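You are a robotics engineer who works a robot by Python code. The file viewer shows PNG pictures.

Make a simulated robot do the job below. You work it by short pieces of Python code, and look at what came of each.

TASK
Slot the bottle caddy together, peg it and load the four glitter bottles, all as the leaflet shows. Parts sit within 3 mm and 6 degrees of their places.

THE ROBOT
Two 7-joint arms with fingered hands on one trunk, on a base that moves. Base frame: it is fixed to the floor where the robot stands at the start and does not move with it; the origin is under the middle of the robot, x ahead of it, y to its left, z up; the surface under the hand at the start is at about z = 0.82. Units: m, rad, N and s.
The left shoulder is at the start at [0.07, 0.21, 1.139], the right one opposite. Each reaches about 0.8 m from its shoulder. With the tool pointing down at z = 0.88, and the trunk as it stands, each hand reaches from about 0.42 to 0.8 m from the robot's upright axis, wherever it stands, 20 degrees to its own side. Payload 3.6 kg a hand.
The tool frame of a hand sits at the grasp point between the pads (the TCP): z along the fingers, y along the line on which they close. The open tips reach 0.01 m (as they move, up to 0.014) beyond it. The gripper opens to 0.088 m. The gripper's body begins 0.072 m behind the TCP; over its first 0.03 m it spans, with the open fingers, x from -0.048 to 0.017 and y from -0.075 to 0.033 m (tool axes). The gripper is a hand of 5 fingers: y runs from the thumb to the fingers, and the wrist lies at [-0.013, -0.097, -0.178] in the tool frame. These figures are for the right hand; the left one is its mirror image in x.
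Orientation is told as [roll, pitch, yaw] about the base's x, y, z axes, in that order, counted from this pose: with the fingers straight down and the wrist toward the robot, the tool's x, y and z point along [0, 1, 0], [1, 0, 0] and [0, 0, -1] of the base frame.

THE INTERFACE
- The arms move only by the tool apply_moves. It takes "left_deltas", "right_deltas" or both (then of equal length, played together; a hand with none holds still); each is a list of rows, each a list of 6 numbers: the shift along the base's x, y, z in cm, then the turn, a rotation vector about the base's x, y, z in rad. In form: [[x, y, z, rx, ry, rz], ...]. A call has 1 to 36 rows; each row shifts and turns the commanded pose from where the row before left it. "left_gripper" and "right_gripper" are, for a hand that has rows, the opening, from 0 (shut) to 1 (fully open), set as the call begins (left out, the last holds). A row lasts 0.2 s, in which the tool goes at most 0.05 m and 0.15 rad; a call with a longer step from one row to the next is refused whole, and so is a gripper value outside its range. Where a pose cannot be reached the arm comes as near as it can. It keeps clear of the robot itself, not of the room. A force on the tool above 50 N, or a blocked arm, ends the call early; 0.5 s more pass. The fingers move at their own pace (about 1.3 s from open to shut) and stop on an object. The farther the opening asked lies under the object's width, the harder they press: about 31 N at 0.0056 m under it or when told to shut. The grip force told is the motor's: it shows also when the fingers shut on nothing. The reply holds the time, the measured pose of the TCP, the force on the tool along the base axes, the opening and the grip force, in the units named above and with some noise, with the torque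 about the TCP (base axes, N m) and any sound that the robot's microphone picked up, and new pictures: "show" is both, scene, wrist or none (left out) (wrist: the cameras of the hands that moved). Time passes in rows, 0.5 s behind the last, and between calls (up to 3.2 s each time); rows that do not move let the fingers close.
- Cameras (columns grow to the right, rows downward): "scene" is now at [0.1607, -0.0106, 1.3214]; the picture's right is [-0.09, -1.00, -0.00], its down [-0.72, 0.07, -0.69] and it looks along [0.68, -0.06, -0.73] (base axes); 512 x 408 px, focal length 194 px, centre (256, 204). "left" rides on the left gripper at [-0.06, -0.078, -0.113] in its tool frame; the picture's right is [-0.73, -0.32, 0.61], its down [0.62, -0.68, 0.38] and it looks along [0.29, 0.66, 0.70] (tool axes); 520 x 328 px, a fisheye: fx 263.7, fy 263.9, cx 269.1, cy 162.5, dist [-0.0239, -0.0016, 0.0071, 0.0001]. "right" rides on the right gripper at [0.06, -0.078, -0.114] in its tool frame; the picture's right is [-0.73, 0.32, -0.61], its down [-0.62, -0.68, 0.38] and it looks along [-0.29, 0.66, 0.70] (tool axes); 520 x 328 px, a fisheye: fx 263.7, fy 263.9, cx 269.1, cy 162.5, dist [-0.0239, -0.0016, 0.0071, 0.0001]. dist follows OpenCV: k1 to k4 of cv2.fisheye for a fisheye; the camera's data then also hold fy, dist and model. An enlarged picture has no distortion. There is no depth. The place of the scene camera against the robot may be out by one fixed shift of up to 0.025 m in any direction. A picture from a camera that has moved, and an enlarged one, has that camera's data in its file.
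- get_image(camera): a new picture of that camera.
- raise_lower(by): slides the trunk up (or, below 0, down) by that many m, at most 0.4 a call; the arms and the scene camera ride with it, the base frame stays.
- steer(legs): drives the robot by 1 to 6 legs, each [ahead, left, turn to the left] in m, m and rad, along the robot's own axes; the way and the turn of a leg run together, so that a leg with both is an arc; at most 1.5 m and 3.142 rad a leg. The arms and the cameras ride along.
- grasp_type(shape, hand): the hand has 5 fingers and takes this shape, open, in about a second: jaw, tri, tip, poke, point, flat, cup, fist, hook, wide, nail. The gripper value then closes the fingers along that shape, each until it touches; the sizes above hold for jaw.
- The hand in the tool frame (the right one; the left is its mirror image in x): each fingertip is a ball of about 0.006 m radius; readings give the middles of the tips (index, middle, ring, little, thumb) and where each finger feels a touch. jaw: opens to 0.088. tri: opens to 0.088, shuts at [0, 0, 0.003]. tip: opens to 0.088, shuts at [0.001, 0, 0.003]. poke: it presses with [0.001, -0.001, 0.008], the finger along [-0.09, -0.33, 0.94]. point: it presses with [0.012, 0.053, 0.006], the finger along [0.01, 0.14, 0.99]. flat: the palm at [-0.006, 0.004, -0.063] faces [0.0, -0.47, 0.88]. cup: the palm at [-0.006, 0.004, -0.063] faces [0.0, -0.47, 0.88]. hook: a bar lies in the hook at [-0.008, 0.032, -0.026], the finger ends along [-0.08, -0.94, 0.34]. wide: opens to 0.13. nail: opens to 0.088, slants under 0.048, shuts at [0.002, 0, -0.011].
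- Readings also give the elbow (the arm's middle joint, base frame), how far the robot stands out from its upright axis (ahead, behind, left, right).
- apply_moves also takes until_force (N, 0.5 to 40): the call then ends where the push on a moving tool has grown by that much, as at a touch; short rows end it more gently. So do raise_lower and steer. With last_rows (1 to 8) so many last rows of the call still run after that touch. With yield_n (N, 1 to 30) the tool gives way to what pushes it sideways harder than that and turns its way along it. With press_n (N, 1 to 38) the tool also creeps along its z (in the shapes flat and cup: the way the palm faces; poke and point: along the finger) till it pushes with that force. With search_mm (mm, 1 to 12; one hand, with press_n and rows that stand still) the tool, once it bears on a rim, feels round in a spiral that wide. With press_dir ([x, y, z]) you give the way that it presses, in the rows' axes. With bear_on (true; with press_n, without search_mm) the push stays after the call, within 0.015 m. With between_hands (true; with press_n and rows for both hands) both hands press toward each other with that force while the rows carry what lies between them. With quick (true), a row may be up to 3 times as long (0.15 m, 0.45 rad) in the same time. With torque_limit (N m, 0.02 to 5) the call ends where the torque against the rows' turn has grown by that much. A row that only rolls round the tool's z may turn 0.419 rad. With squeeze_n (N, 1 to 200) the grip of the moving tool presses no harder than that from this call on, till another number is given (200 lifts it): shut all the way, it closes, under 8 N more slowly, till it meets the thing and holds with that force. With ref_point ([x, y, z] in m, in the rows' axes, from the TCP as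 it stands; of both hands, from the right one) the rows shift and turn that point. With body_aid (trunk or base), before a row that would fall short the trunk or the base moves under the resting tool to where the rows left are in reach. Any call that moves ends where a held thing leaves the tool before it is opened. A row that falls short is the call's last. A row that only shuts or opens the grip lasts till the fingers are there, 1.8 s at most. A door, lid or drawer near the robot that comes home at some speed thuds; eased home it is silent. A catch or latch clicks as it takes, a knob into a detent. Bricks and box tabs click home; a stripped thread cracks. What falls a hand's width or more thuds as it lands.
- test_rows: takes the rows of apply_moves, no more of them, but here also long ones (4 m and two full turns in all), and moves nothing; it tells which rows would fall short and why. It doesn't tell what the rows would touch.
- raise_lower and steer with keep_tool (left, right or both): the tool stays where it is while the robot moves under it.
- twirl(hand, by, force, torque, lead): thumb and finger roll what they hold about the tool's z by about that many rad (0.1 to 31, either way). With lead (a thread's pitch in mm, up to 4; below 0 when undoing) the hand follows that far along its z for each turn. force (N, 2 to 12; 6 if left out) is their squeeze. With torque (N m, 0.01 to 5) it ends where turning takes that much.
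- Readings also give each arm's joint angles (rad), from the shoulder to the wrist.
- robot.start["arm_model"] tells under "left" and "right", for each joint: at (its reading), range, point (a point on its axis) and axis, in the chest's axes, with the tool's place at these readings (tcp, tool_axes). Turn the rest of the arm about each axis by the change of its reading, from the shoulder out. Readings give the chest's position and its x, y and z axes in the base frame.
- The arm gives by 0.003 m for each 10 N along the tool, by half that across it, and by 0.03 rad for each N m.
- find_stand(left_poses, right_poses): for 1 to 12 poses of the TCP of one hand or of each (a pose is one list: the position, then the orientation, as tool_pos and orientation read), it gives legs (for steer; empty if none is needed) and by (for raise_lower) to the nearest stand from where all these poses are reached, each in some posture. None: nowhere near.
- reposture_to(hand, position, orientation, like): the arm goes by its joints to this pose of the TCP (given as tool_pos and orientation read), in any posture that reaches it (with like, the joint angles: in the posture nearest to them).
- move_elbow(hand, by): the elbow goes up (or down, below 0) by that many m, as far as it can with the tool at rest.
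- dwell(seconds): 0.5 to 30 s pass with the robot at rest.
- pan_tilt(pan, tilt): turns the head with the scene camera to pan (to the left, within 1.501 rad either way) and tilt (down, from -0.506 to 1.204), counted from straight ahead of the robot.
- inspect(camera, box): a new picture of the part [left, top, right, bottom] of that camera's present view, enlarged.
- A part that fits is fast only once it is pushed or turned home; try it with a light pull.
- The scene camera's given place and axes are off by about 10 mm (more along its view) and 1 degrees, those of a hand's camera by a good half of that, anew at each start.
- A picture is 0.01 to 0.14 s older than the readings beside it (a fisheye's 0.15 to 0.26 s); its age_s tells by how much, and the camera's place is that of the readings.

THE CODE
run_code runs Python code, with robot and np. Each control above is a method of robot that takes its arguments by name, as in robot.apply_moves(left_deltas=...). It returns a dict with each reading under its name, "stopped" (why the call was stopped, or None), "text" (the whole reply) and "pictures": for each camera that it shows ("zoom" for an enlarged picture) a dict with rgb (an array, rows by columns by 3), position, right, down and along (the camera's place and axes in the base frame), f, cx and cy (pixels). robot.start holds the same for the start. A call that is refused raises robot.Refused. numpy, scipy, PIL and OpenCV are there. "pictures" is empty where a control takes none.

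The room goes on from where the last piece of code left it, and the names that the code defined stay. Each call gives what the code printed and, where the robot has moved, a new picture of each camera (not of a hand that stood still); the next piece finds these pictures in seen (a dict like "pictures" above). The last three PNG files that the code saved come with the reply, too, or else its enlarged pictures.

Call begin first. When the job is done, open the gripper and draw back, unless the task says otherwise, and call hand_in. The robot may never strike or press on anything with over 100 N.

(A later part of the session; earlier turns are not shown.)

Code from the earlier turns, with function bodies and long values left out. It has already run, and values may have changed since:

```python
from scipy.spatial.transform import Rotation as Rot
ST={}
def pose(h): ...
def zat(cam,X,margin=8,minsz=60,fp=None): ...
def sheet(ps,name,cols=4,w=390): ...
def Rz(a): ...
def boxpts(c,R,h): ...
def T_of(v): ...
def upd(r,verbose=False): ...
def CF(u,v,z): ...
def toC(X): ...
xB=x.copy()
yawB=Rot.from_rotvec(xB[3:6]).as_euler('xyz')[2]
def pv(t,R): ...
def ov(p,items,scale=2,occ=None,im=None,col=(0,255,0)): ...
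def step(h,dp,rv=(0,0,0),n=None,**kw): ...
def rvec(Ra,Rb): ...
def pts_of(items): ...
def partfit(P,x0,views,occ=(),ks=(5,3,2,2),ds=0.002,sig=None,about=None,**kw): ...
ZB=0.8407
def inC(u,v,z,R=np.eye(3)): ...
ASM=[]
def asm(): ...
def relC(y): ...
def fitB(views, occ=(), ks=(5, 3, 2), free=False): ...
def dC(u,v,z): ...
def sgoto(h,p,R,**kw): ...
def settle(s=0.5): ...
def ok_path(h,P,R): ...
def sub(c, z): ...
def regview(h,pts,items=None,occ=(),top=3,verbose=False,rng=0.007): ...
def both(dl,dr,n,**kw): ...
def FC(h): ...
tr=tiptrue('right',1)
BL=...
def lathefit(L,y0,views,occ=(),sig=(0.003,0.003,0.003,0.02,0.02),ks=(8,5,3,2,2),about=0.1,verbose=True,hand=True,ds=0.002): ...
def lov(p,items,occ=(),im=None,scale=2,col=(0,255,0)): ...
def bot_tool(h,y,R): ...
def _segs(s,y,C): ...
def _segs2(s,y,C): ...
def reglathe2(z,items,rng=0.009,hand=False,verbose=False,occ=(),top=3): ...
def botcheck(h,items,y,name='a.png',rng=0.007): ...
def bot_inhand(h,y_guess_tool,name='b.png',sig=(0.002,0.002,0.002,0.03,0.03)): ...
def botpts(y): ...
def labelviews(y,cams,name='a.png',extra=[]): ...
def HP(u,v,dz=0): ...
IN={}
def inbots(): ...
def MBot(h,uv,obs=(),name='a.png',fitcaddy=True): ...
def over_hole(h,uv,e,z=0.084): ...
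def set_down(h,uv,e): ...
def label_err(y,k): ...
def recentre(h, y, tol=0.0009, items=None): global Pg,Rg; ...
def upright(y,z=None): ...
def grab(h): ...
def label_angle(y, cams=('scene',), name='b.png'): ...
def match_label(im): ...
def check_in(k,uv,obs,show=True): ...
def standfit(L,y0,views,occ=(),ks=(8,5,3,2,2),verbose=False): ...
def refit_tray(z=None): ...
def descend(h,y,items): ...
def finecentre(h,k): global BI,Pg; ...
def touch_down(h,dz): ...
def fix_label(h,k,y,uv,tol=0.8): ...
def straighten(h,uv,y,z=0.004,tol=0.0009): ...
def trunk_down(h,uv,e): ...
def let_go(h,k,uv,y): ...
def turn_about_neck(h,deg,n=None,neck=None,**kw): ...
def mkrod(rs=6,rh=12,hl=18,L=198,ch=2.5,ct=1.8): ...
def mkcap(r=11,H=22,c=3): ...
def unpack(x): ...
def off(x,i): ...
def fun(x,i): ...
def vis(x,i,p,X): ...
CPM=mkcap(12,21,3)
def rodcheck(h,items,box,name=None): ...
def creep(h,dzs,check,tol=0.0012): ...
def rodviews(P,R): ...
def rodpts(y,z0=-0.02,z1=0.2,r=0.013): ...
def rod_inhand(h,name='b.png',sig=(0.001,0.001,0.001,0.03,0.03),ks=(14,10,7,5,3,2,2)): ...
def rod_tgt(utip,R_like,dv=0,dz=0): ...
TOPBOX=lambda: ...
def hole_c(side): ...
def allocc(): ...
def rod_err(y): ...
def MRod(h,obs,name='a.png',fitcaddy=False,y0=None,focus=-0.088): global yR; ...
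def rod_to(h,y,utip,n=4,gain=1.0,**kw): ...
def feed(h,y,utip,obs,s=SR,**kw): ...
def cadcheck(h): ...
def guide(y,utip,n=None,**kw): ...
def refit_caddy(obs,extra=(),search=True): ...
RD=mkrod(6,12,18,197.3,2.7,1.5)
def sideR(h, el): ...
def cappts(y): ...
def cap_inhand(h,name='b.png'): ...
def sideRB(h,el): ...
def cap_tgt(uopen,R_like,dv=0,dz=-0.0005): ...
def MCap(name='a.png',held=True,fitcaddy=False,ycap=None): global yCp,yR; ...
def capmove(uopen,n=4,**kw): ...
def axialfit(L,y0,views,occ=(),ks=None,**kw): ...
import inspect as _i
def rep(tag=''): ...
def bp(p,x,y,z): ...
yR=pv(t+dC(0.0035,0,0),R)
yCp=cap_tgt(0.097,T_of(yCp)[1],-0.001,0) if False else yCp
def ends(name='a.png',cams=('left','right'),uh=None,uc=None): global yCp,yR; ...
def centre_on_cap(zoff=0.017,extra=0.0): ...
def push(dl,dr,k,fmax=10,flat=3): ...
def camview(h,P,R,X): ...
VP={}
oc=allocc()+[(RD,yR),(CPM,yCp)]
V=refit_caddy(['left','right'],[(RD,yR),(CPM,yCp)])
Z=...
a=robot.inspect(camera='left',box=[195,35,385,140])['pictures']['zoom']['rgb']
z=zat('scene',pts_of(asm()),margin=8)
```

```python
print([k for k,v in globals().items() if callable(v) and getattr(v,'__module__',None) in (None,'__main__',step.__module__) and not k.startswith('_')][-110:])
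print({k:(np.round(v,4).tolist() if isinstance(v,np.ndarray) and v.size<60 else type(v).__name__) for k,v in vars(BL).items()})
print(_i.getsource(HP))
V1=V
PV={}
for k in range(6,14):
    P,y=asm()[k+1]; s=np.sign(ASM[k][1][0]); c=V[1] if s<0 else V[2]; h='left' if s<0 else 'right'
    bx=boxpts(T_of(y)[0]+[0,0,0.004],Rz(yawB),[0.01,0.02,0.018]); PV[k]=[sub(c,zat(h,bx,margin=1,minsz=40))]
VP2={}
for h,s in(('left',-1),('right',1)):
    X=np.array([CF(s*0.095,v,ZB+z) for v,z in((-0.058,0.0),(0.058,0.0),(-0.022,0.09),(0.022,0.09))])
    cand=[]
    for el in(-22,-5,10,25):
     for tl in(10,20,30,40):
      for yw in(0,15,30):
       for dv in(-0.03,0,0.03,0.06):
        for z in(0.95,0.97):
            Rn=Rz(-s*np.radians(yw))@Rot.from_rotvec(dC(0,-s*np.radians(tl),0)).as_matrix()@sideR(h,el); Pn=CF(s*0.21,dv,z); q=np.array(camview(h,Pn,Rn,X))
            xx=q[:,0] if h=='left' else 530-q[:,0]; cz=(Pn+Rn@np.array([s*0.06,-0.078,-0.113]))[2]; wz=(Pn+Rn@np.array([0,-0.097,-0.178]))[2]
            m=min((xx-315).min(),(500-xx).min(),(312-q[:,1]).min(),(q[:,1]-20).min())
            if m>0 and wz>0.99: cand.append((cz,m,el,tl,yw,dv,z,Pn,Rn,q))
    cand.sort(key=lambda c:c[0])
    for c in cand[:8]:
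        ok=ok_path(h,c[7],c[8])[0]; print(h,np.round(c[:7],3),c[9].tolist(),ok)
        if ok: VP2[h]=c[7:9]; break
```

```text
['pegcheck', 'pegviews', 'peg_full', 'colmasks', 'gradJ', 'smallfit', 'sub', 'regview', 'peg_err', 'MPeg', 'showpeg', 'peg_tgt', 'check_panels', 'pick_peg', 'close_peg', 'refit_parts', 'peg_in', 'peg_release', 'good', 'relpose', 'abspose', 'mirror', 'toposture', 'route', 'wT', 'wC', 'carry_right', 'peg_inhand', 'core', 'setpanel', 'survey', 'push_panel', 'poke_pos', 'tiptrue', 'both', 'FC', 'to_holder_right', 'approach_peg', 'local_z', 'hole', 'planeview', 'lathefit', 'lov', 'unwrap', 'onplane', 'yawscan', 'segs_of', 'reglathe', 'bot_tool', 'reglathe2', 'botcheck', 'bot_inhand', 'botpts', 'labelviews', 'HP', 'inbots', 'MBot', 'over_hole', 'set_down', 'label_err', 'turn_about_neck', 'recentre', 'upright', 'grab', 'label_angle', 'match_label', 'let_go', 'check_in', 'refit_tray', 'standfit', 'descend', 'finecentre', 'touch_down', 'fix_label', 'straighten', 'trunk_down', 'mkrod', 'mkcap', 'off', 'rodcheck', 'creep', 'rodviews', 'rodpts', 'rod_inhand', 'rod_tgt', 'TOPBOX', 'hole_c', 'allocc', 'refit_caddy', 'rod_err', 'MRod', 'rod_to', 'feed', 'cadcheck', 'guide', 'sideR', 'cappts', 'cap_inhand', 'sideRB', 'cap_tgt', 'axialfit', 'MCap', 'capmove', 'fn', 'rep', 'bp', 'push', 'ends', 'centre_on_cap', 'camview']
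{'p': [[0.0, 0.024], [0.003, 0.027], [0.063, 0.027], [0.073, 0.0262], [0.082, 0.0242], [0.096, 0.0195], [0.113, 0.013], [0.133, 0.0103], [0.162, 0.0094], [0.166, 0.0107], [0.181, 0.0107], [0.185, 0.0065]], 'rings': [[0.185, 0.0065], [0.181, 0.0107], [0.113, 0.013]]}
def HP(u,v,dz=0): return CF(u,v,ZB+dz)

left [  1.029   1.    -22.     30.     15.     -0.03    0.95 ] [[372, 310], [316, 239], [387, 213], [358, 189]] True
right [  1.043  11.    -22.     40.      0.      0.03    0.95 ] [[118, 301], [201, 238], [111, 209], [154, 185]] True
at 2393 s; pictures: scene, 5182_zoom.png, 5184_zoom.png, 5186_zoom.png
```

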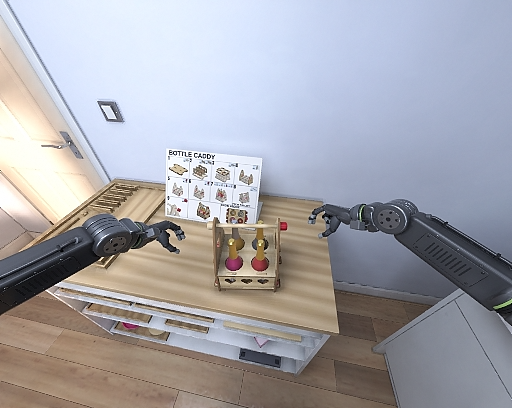

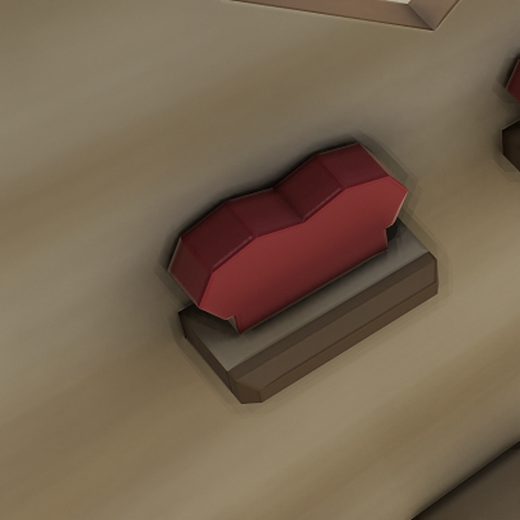

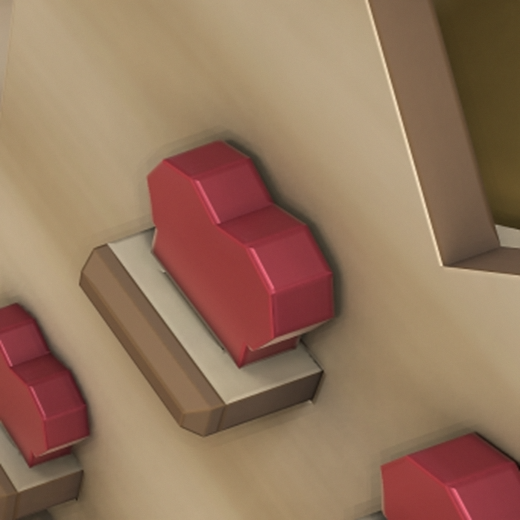

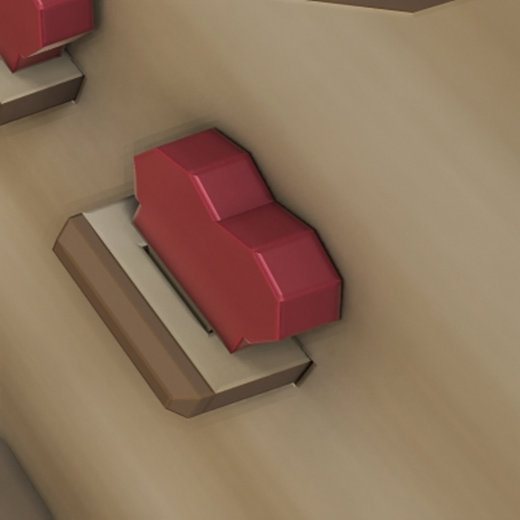

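```python
for h in('left','right'):
    r=sgoto(h,*VP2[h]); print(r['stopped'],FC(h))
settle(1.0)
V=refit_caddy(['left','right'],[(RD,yR),(CPM,yCp)])
oc=allocc()+[(RD,yR),(CPM,yCp)]; Z=[]
for k in range(6,14):
    P,y=asm()[k+1]; s=np.sign(ASM[k][1][0]); c=V[1] if s<0 else V[2]; h='left' if s<0 else 'right'
    bx=boxpts(T_of(y)[0]+[0,0,0.004],Rz(yawB),[0.01,0.02,0.018]); z=sub(c,zat(h,bx,margin=1,minsz=40)); PV[k]=PV[k][:1]+[z]
    A=asm(); o=[a for j,a in enumerate(A) if j!=k+1]+oc; w=partfit(P,y,PV[k],occ=o,ks=(8,6,4,3,2),ds=0.001,sig=[.001,.001,.001,.03,.03,.03],verbose=False)
    t,R=T_of(relC(w)); ax=R[:,np.argmax(abs(R[2]))]; ax=ax*np.sign(ax[2]); ASM[k]=(P,relC(w))
    print(k,np.round(t*1e3,1),'lean u,v',np.degrees(ax[:2]).round(1),'score',partfit.score); Z.append(ov(z,[(P,w)],occ=o,col=(0,255,255)))
sheet(Z,'a.png',4,420)
```

```text
left err [1.2 0.9 0.2] 0.36 q [0.141, 0.803, -0.368, 1.497, 2.278, -0.508, -0.611]
None [ 0.5 -0.5  0.3]
right err [-1.1  2.4  0.8] 0.39 q [0.518, 0.677, -0.588, 1.257, 1.974, -0.724, -0.461]
None [-0.2  0.2 -0.4]
left uvz [-89.71  -0.42 -21.7 ] rot(u,v,z) [-0.    0.55 -0.11]
   hole [-87.54  -0.4  205.09]
right uvz [ 88.31  -0.04 -21.48] rot(u,v,z) [-0.11  0.07  0.26]
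   hole [ 88.58   0.39 205.32]
caddy [ 0.6946 -0.5143] -70.68 [0.33, 0.24]
6 [-95.9 -57.7   0.3] lean u,v [ 0.6 -0.3] score 137
7 [-96.2  57.2   0.6] lean u,v [1.6 0.9] score 171
8 [ 95.2 -58.6   0.2] lean u,v [-0.2  0.7] score 191
9 [94.5 57.6 -0.1] lean u,v [-0.4  0.3] score 174
10 [95.3 22.4 76.3] lean u,v [ 0.2 -0.1] score 268
11 [ 95.5 -22.   76.5] lean u,v [0.1 0. ] score 278
12 [-95.7  22.2  76.1] lean u,v [-0.5 -0.3] score 192
13 [-95.3 -22.   76.3] lean u,v [0.9 0.3] score 207
at 2399 s; pictures: scene, right, left, a.png
```

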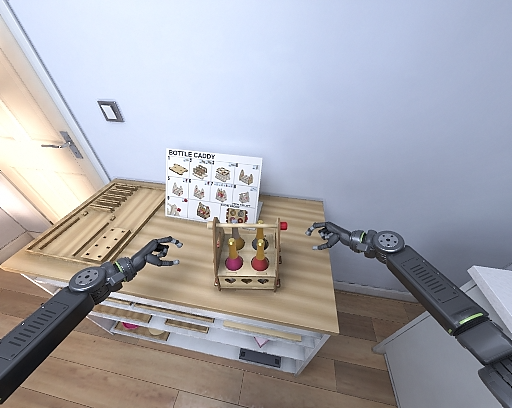

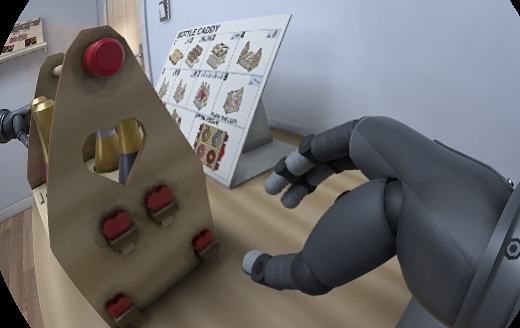

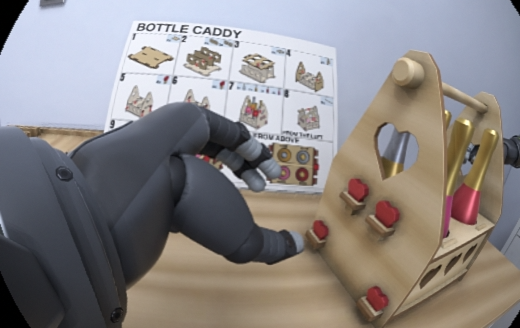

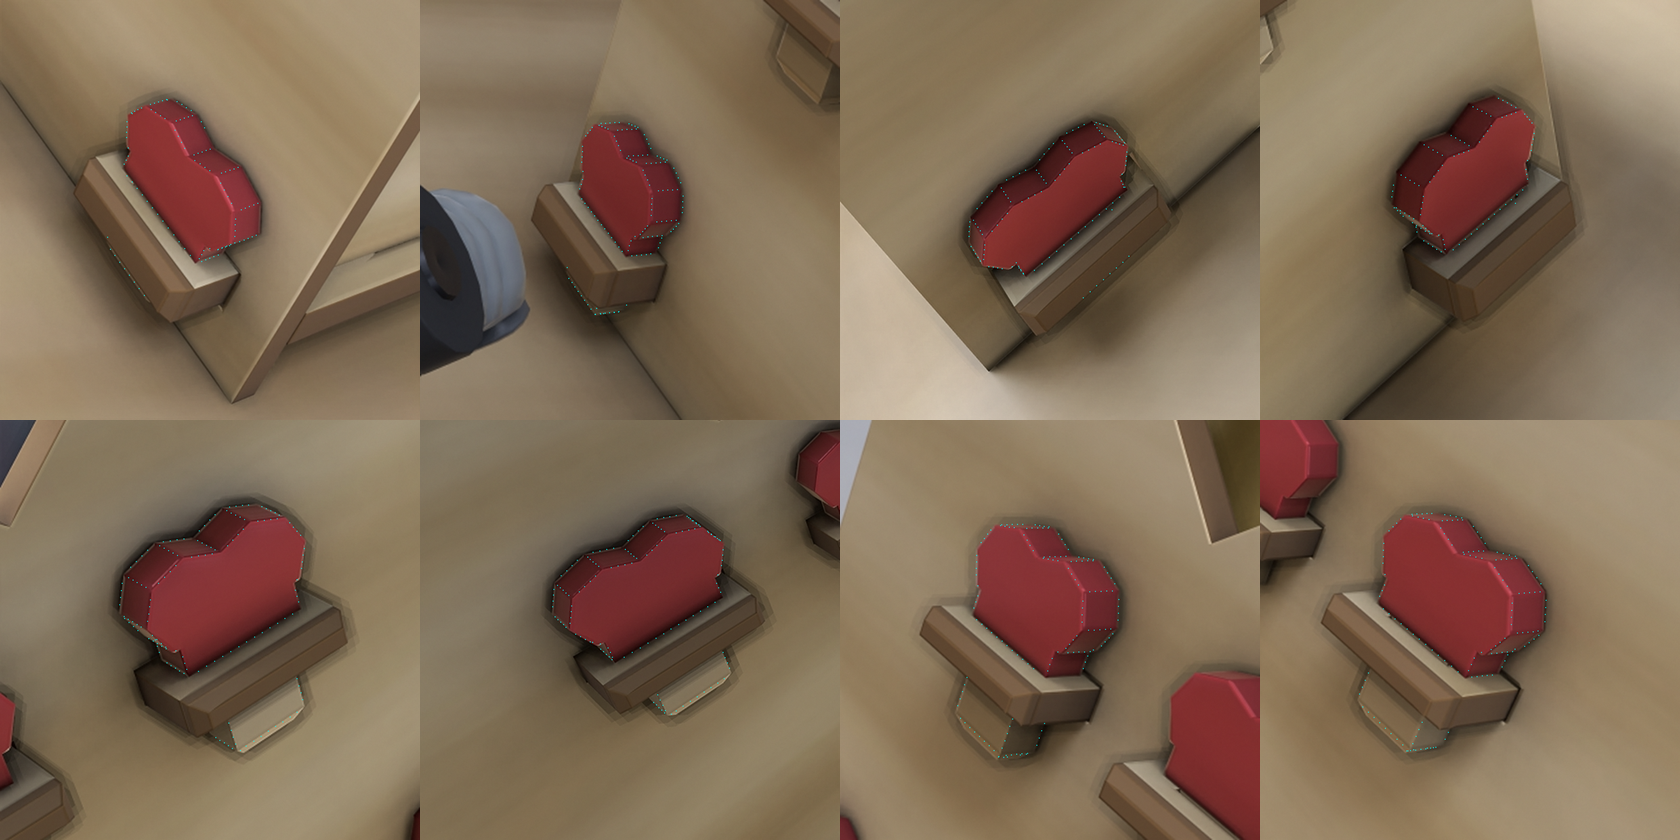

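```python
def bot2(k,uv,VV,name=None):
    y=pv(HP(*IN[k]),np.eye(3)); others=[(BL,pv(HP(*p),np.eye(3))) for j,p in IN.items() if j!=k]+[(RD,yR),(CPM,yCp)]
    Vs=[zat('scene',botpts(y),margin=4)]+[sub(c,zat(c['cam'],botpts(y),margin=4)) for c in VV]
    w=lathefit(BL,y,Vs,occ=asm()+others,ks=(7,5,3,2,2),hand=True,sig=(0.003,0.003,0.0002,0.00005,0.00005))
    print(k,'err',np.round((T_of(w)[0]-HP(*uv))@Rz(yawB)*1e3,1)); IN[k]=tuple(toC(T_of(w)[0])[:2])
    if name: sheet([lov(p,[(BL,w)],occ=asm()+others) for p in Vs],name,len(Vs),640)
NOM={'grey':(0.04,0.036),'gold':(-0.04,0.036),'red':(0.04,-0.036),'pink':(-0.04,-0.036)}
for k,uv in NOM.items(): bot2(k,uv,V[1:],'a.png' if k=='red' else None)
```

```text
fit: ['scene 155/376 in 90 med 0.58', 'left 40/358 in 32 med 0.37', 'right 26/370 in 16 med 0.44']
grey err [-1.5 -0.8 -1. ]
fit: ['scene 150/378 in 103 med 0.45', 'left 5/371 in 0 med 1.94', 'right 61/371 in 33 med 0.54']
gold err [-0.2 -0.3  0.2]
fit: ['scene 228/378 in 155 med 0.45', 'left 158/358 in 85 med 0.67', 'right 63/383 in 33 med 0.63']
red err [-0.5 -1.8 -0.6]
fit: ['scene 250/376 in 151 med 0.58', 'left 122/370 in 47 med 0.93', 'right 106/371 in 77 med 0.38']
pink err [ 0.  -0.6 -0.6]
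at 2399 s; pictures: a.png
```

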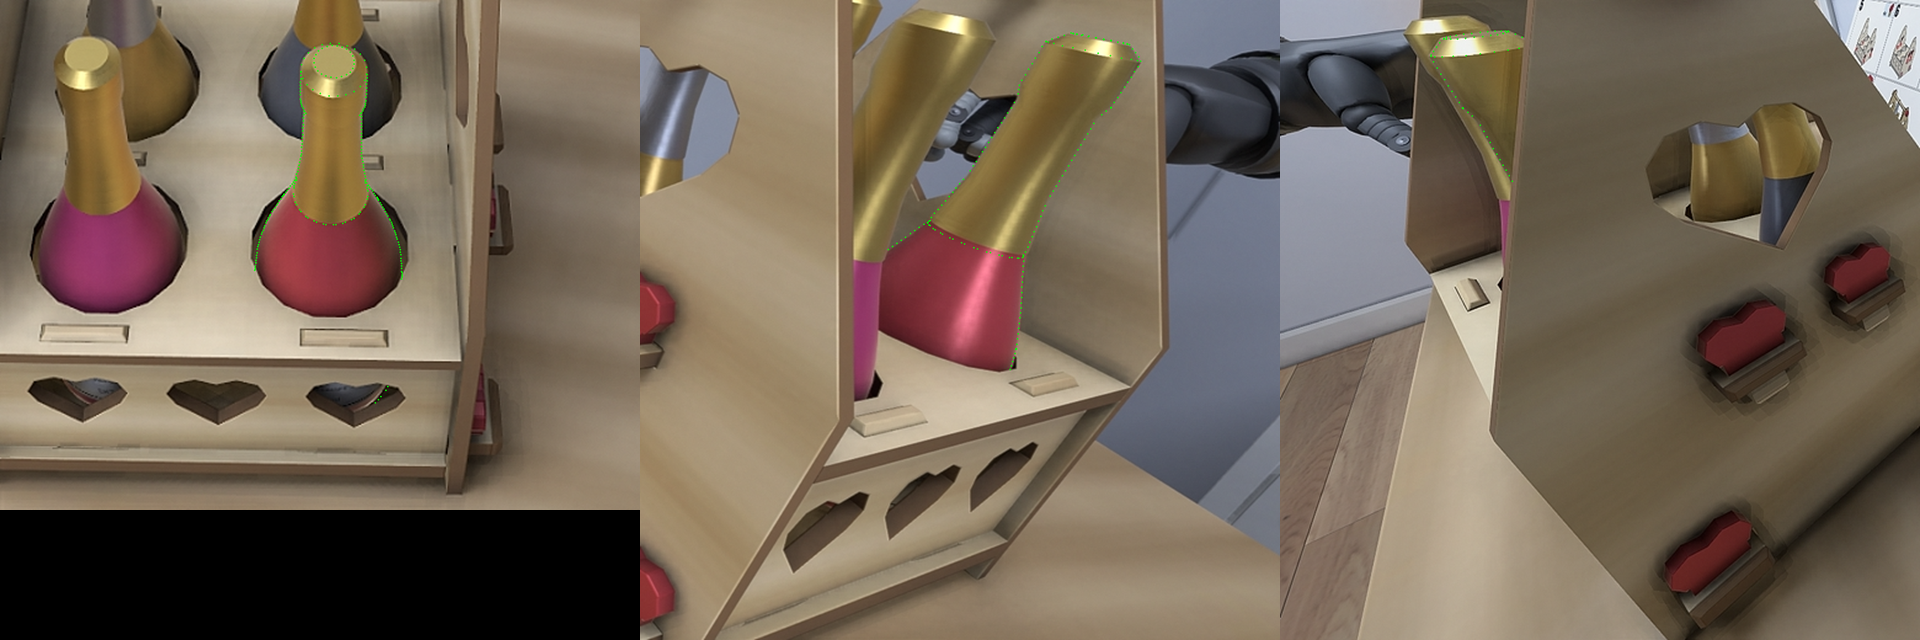

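```python
for h,s in(('left',-1),('right',1)):
    P,R=pose(h); print(ok_path(h,P+dC(s*0.04,-0.05,0.13),R)[0])
r=both(dC(-0.04,-0.05,0.13),dC(0.04,-0.05,0.13),8); print(r['stopped'])
r=upd(robot.apply_moves(left_deltas=[[0]*6]*3,right_deltas=[[0]*6]*3,left_gripper=1.0,right_gripper=1.0)); settle(0.5); rep()
r=upd(robot.steer(legs=[[-0.15,0,0]])); print(r['stopped'],ST['robot x, y, heading'])
settle(2.0)
```

```text
True
True
None
 uL -249.8 uR 248.0 FL [-0.4 -0.1  0.4] FR [-0.5 -0.2  0.3] gap 0.087 0.1
None [0.0347, -0.7844, 0.355]
at 2408 s; pictures: scene, right, left
```

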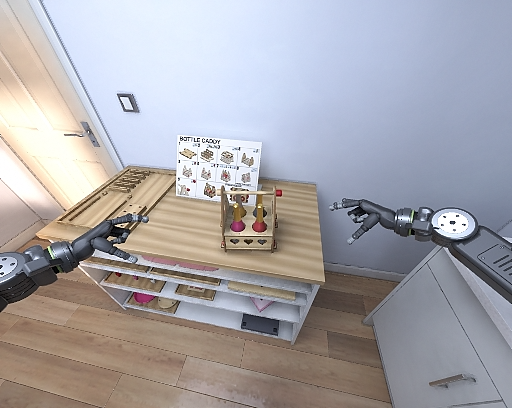

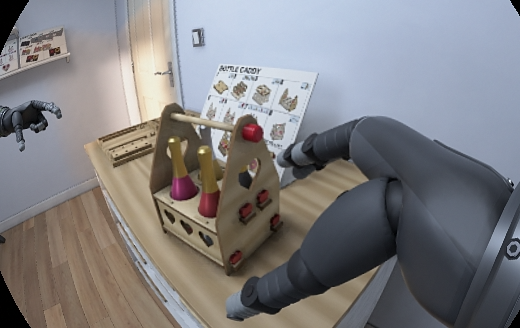

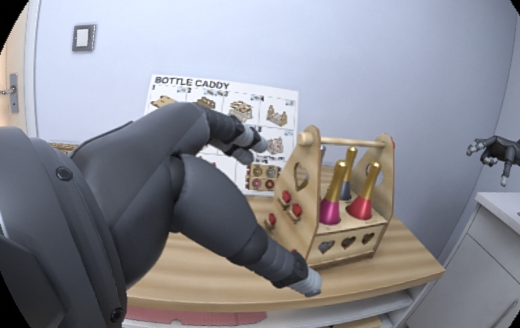

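```python
settle(3.0)
oc=allocc()+[(RD,yR),(CPM,yCp)]
zs=zat('scene',pts_of(asm()),margin=4); x0=xB.copy(); relR,relCp=relC(yR),relC(yCp)
fitB([zs],occ=oc,ks=(12,8,5,3,2))
yR=inC(*T_of(relR)); yCp=inC(*T_of(relCp)); oc=allocc()+[(RD,yR),(CPM,yCp)]
C=[regview(o,pts_of(asm()),occ=oc) for o in('left','right')]; print([round(c['med'],2) for c in C])
for k,n in((2,'front wall'),(3,'deck')):
    A=asm(); w=partfit(A[k+1][0],A[k+1][1],[zs]+C,occ=[a for j,a in enumerate(A) if j!=k+1]+oc,ks=(4,3,2),ds=0.002,sig=[.001,.001,.001,.01,.01,.01],verbose=False)
    print(n,np.round(relC(w)[:3]*1e3,1),'turn from stored',np.degrees(rvec(T_of(A[k+1][1])[1],T_of(w)[1])).round(2))
tr=robot.inspect(camera='scene',box=[40,150,190,250])['pictures']['zoom']['rgb']
sheet([zs['rgb'],tr,C[0]['src']['rgb'],C[1]['src']['rgb']],'a.png',2,800)
```

```text
fit: ['scene 2228/7799 in 2006 med 0.25']
caddy moved [-0.01  0.  ] mm 0.02 deg
Traceback (most recent call last):
  File "code343", line 6, in <module>
    yR=inC(*T_of(relR)); yCp=inC(*T_of(relCp)); oc=allocc()+[(RD,yR),(CPM,yCp)]
TypeError: inC() missing 1 required positional argument: 'z'
at 2411 s; pictures: scene, 5250_zoom.png
```

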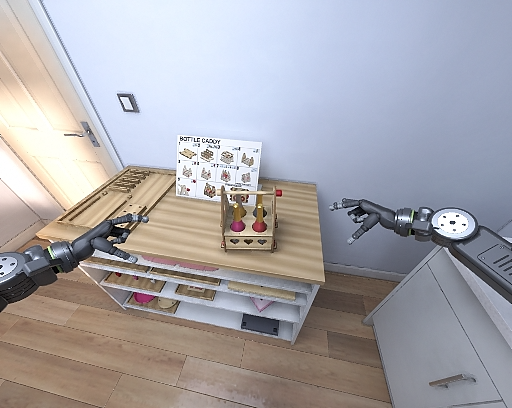

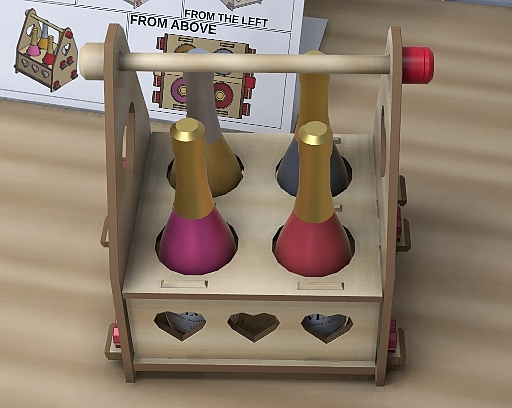

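```python
oc=allocc()+[(RD,yR),(CPM,yCp)]
C=[regview(o,pts_of(asm()),occ=oc) for o in('left','right')]; print([round(c['med'],2) for c in C])
for k,n in((2,'front wall'),(3,'deck')):
    A=asm(); w=partfit(A[k+1][0],A[k+1][1],[zs]+C,occ=[a for j,a in enumerate(A) if j!=k+1]+oc,ks=(4,3,2),ds=0.002,sig=[.001,.001,.001,.01,.01,.01],verbose=False)
    print(n,np.round(relC(w)[:3]*1e3,1),'turn from stored',np.degrees(rvec(T_of(A[k+1][1])[1],T_of(w)[1])).round(2))
tr=robot.inspect(camera='scene',box=[40,150,190,250])['pictures']['zoom']['rgb']
sheet([zs['rgb'],tr,C[0]['src']['rgb'],C[1]['src']['rgb']],'a.png',2,800)
```

```text
[0.24, 0.27]
front wall [ -0.3 -72.3   0.4] turn from stored [-0.11  0.31  0.  ]
deck [-0.3 -0.2 76.3] turn from stored [-0.06 -0.05  0.03]
at 2411 s; pictures: a.png
```

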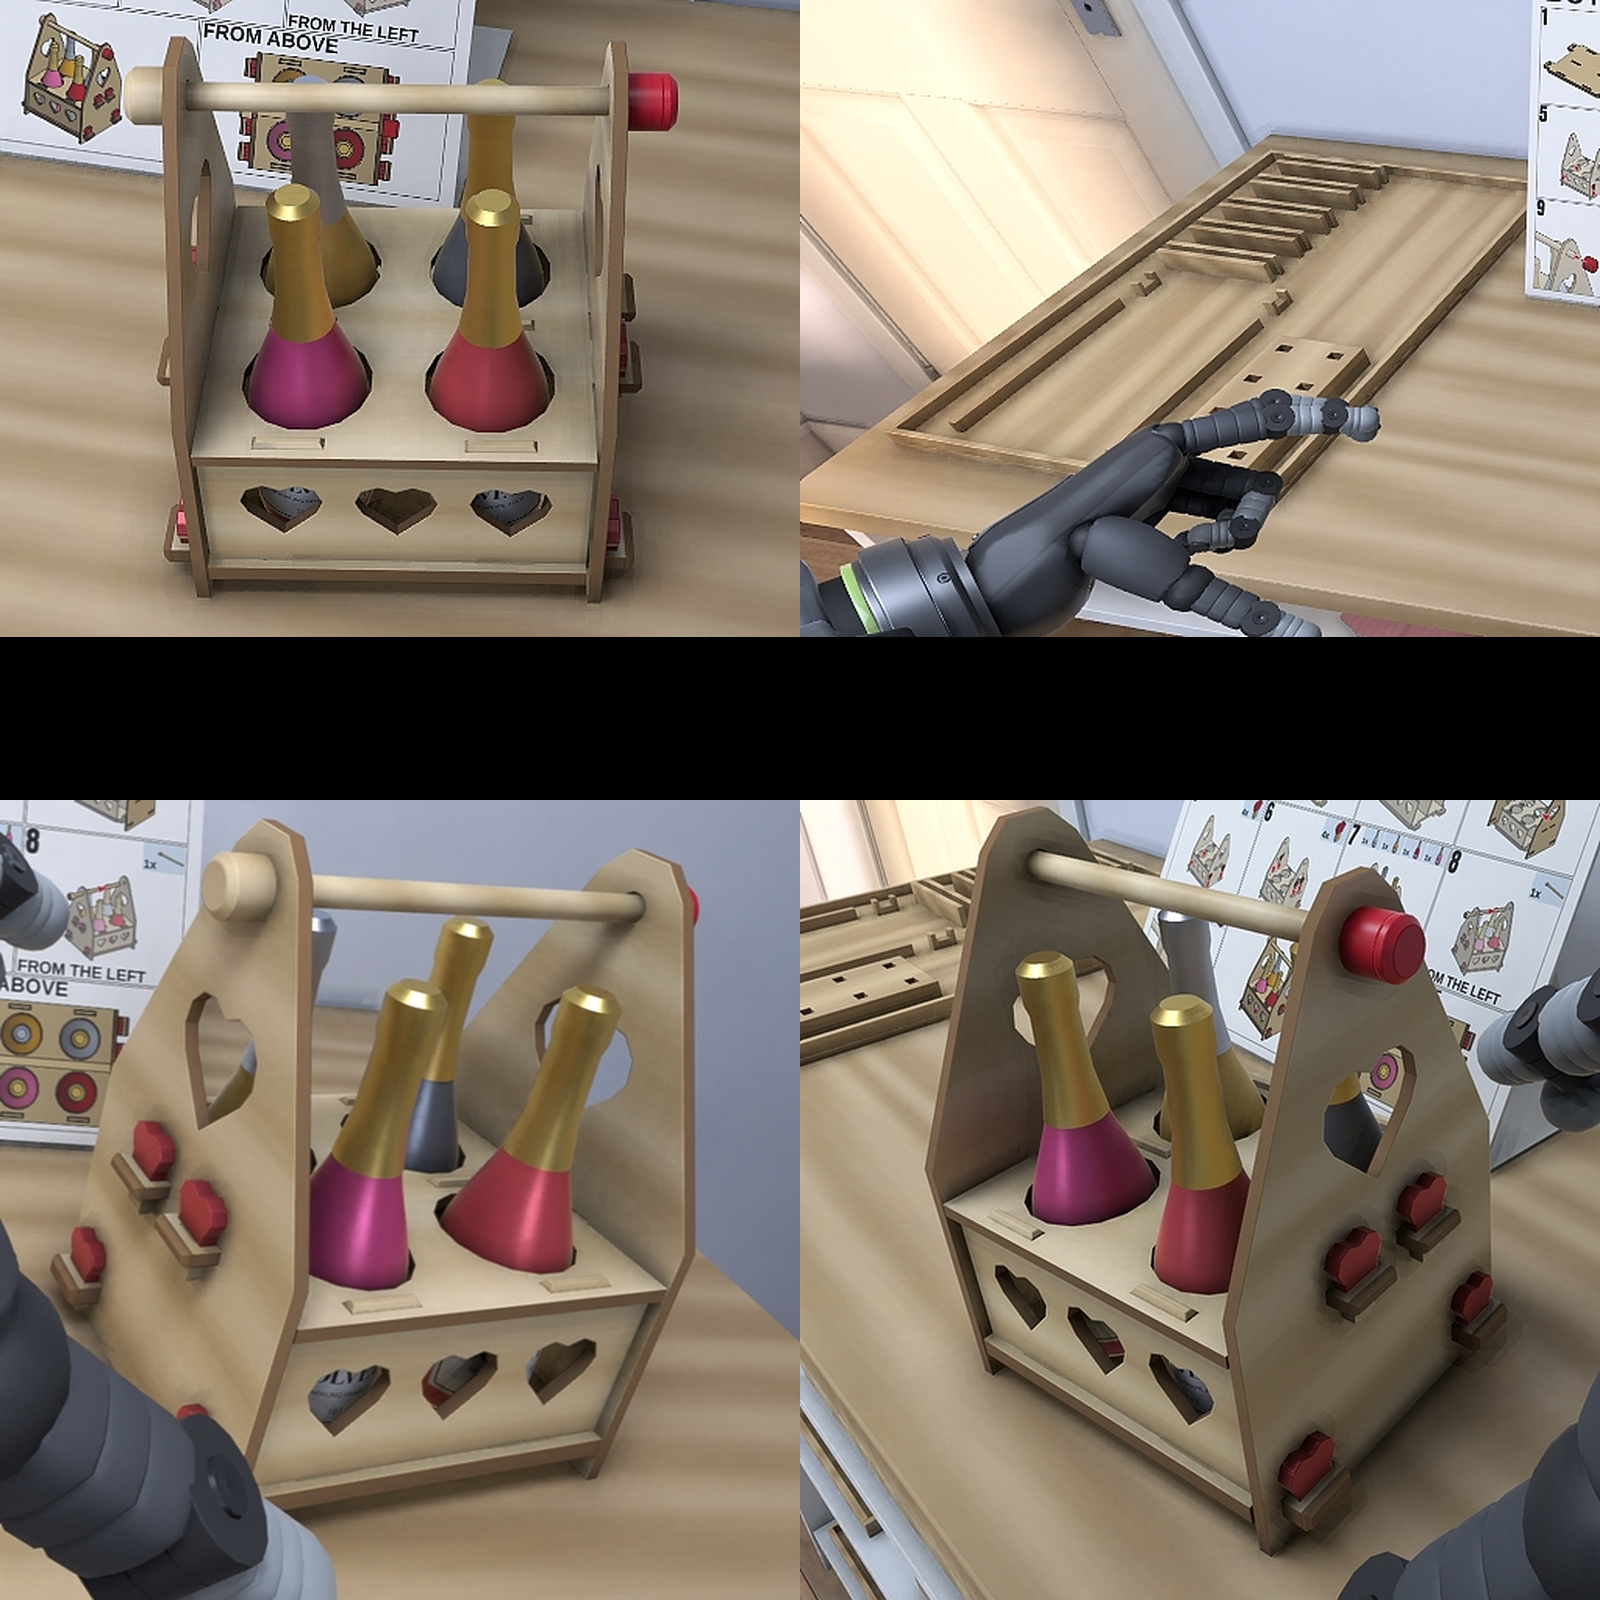

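Request:
hand_in()

```text
Handed in.
```

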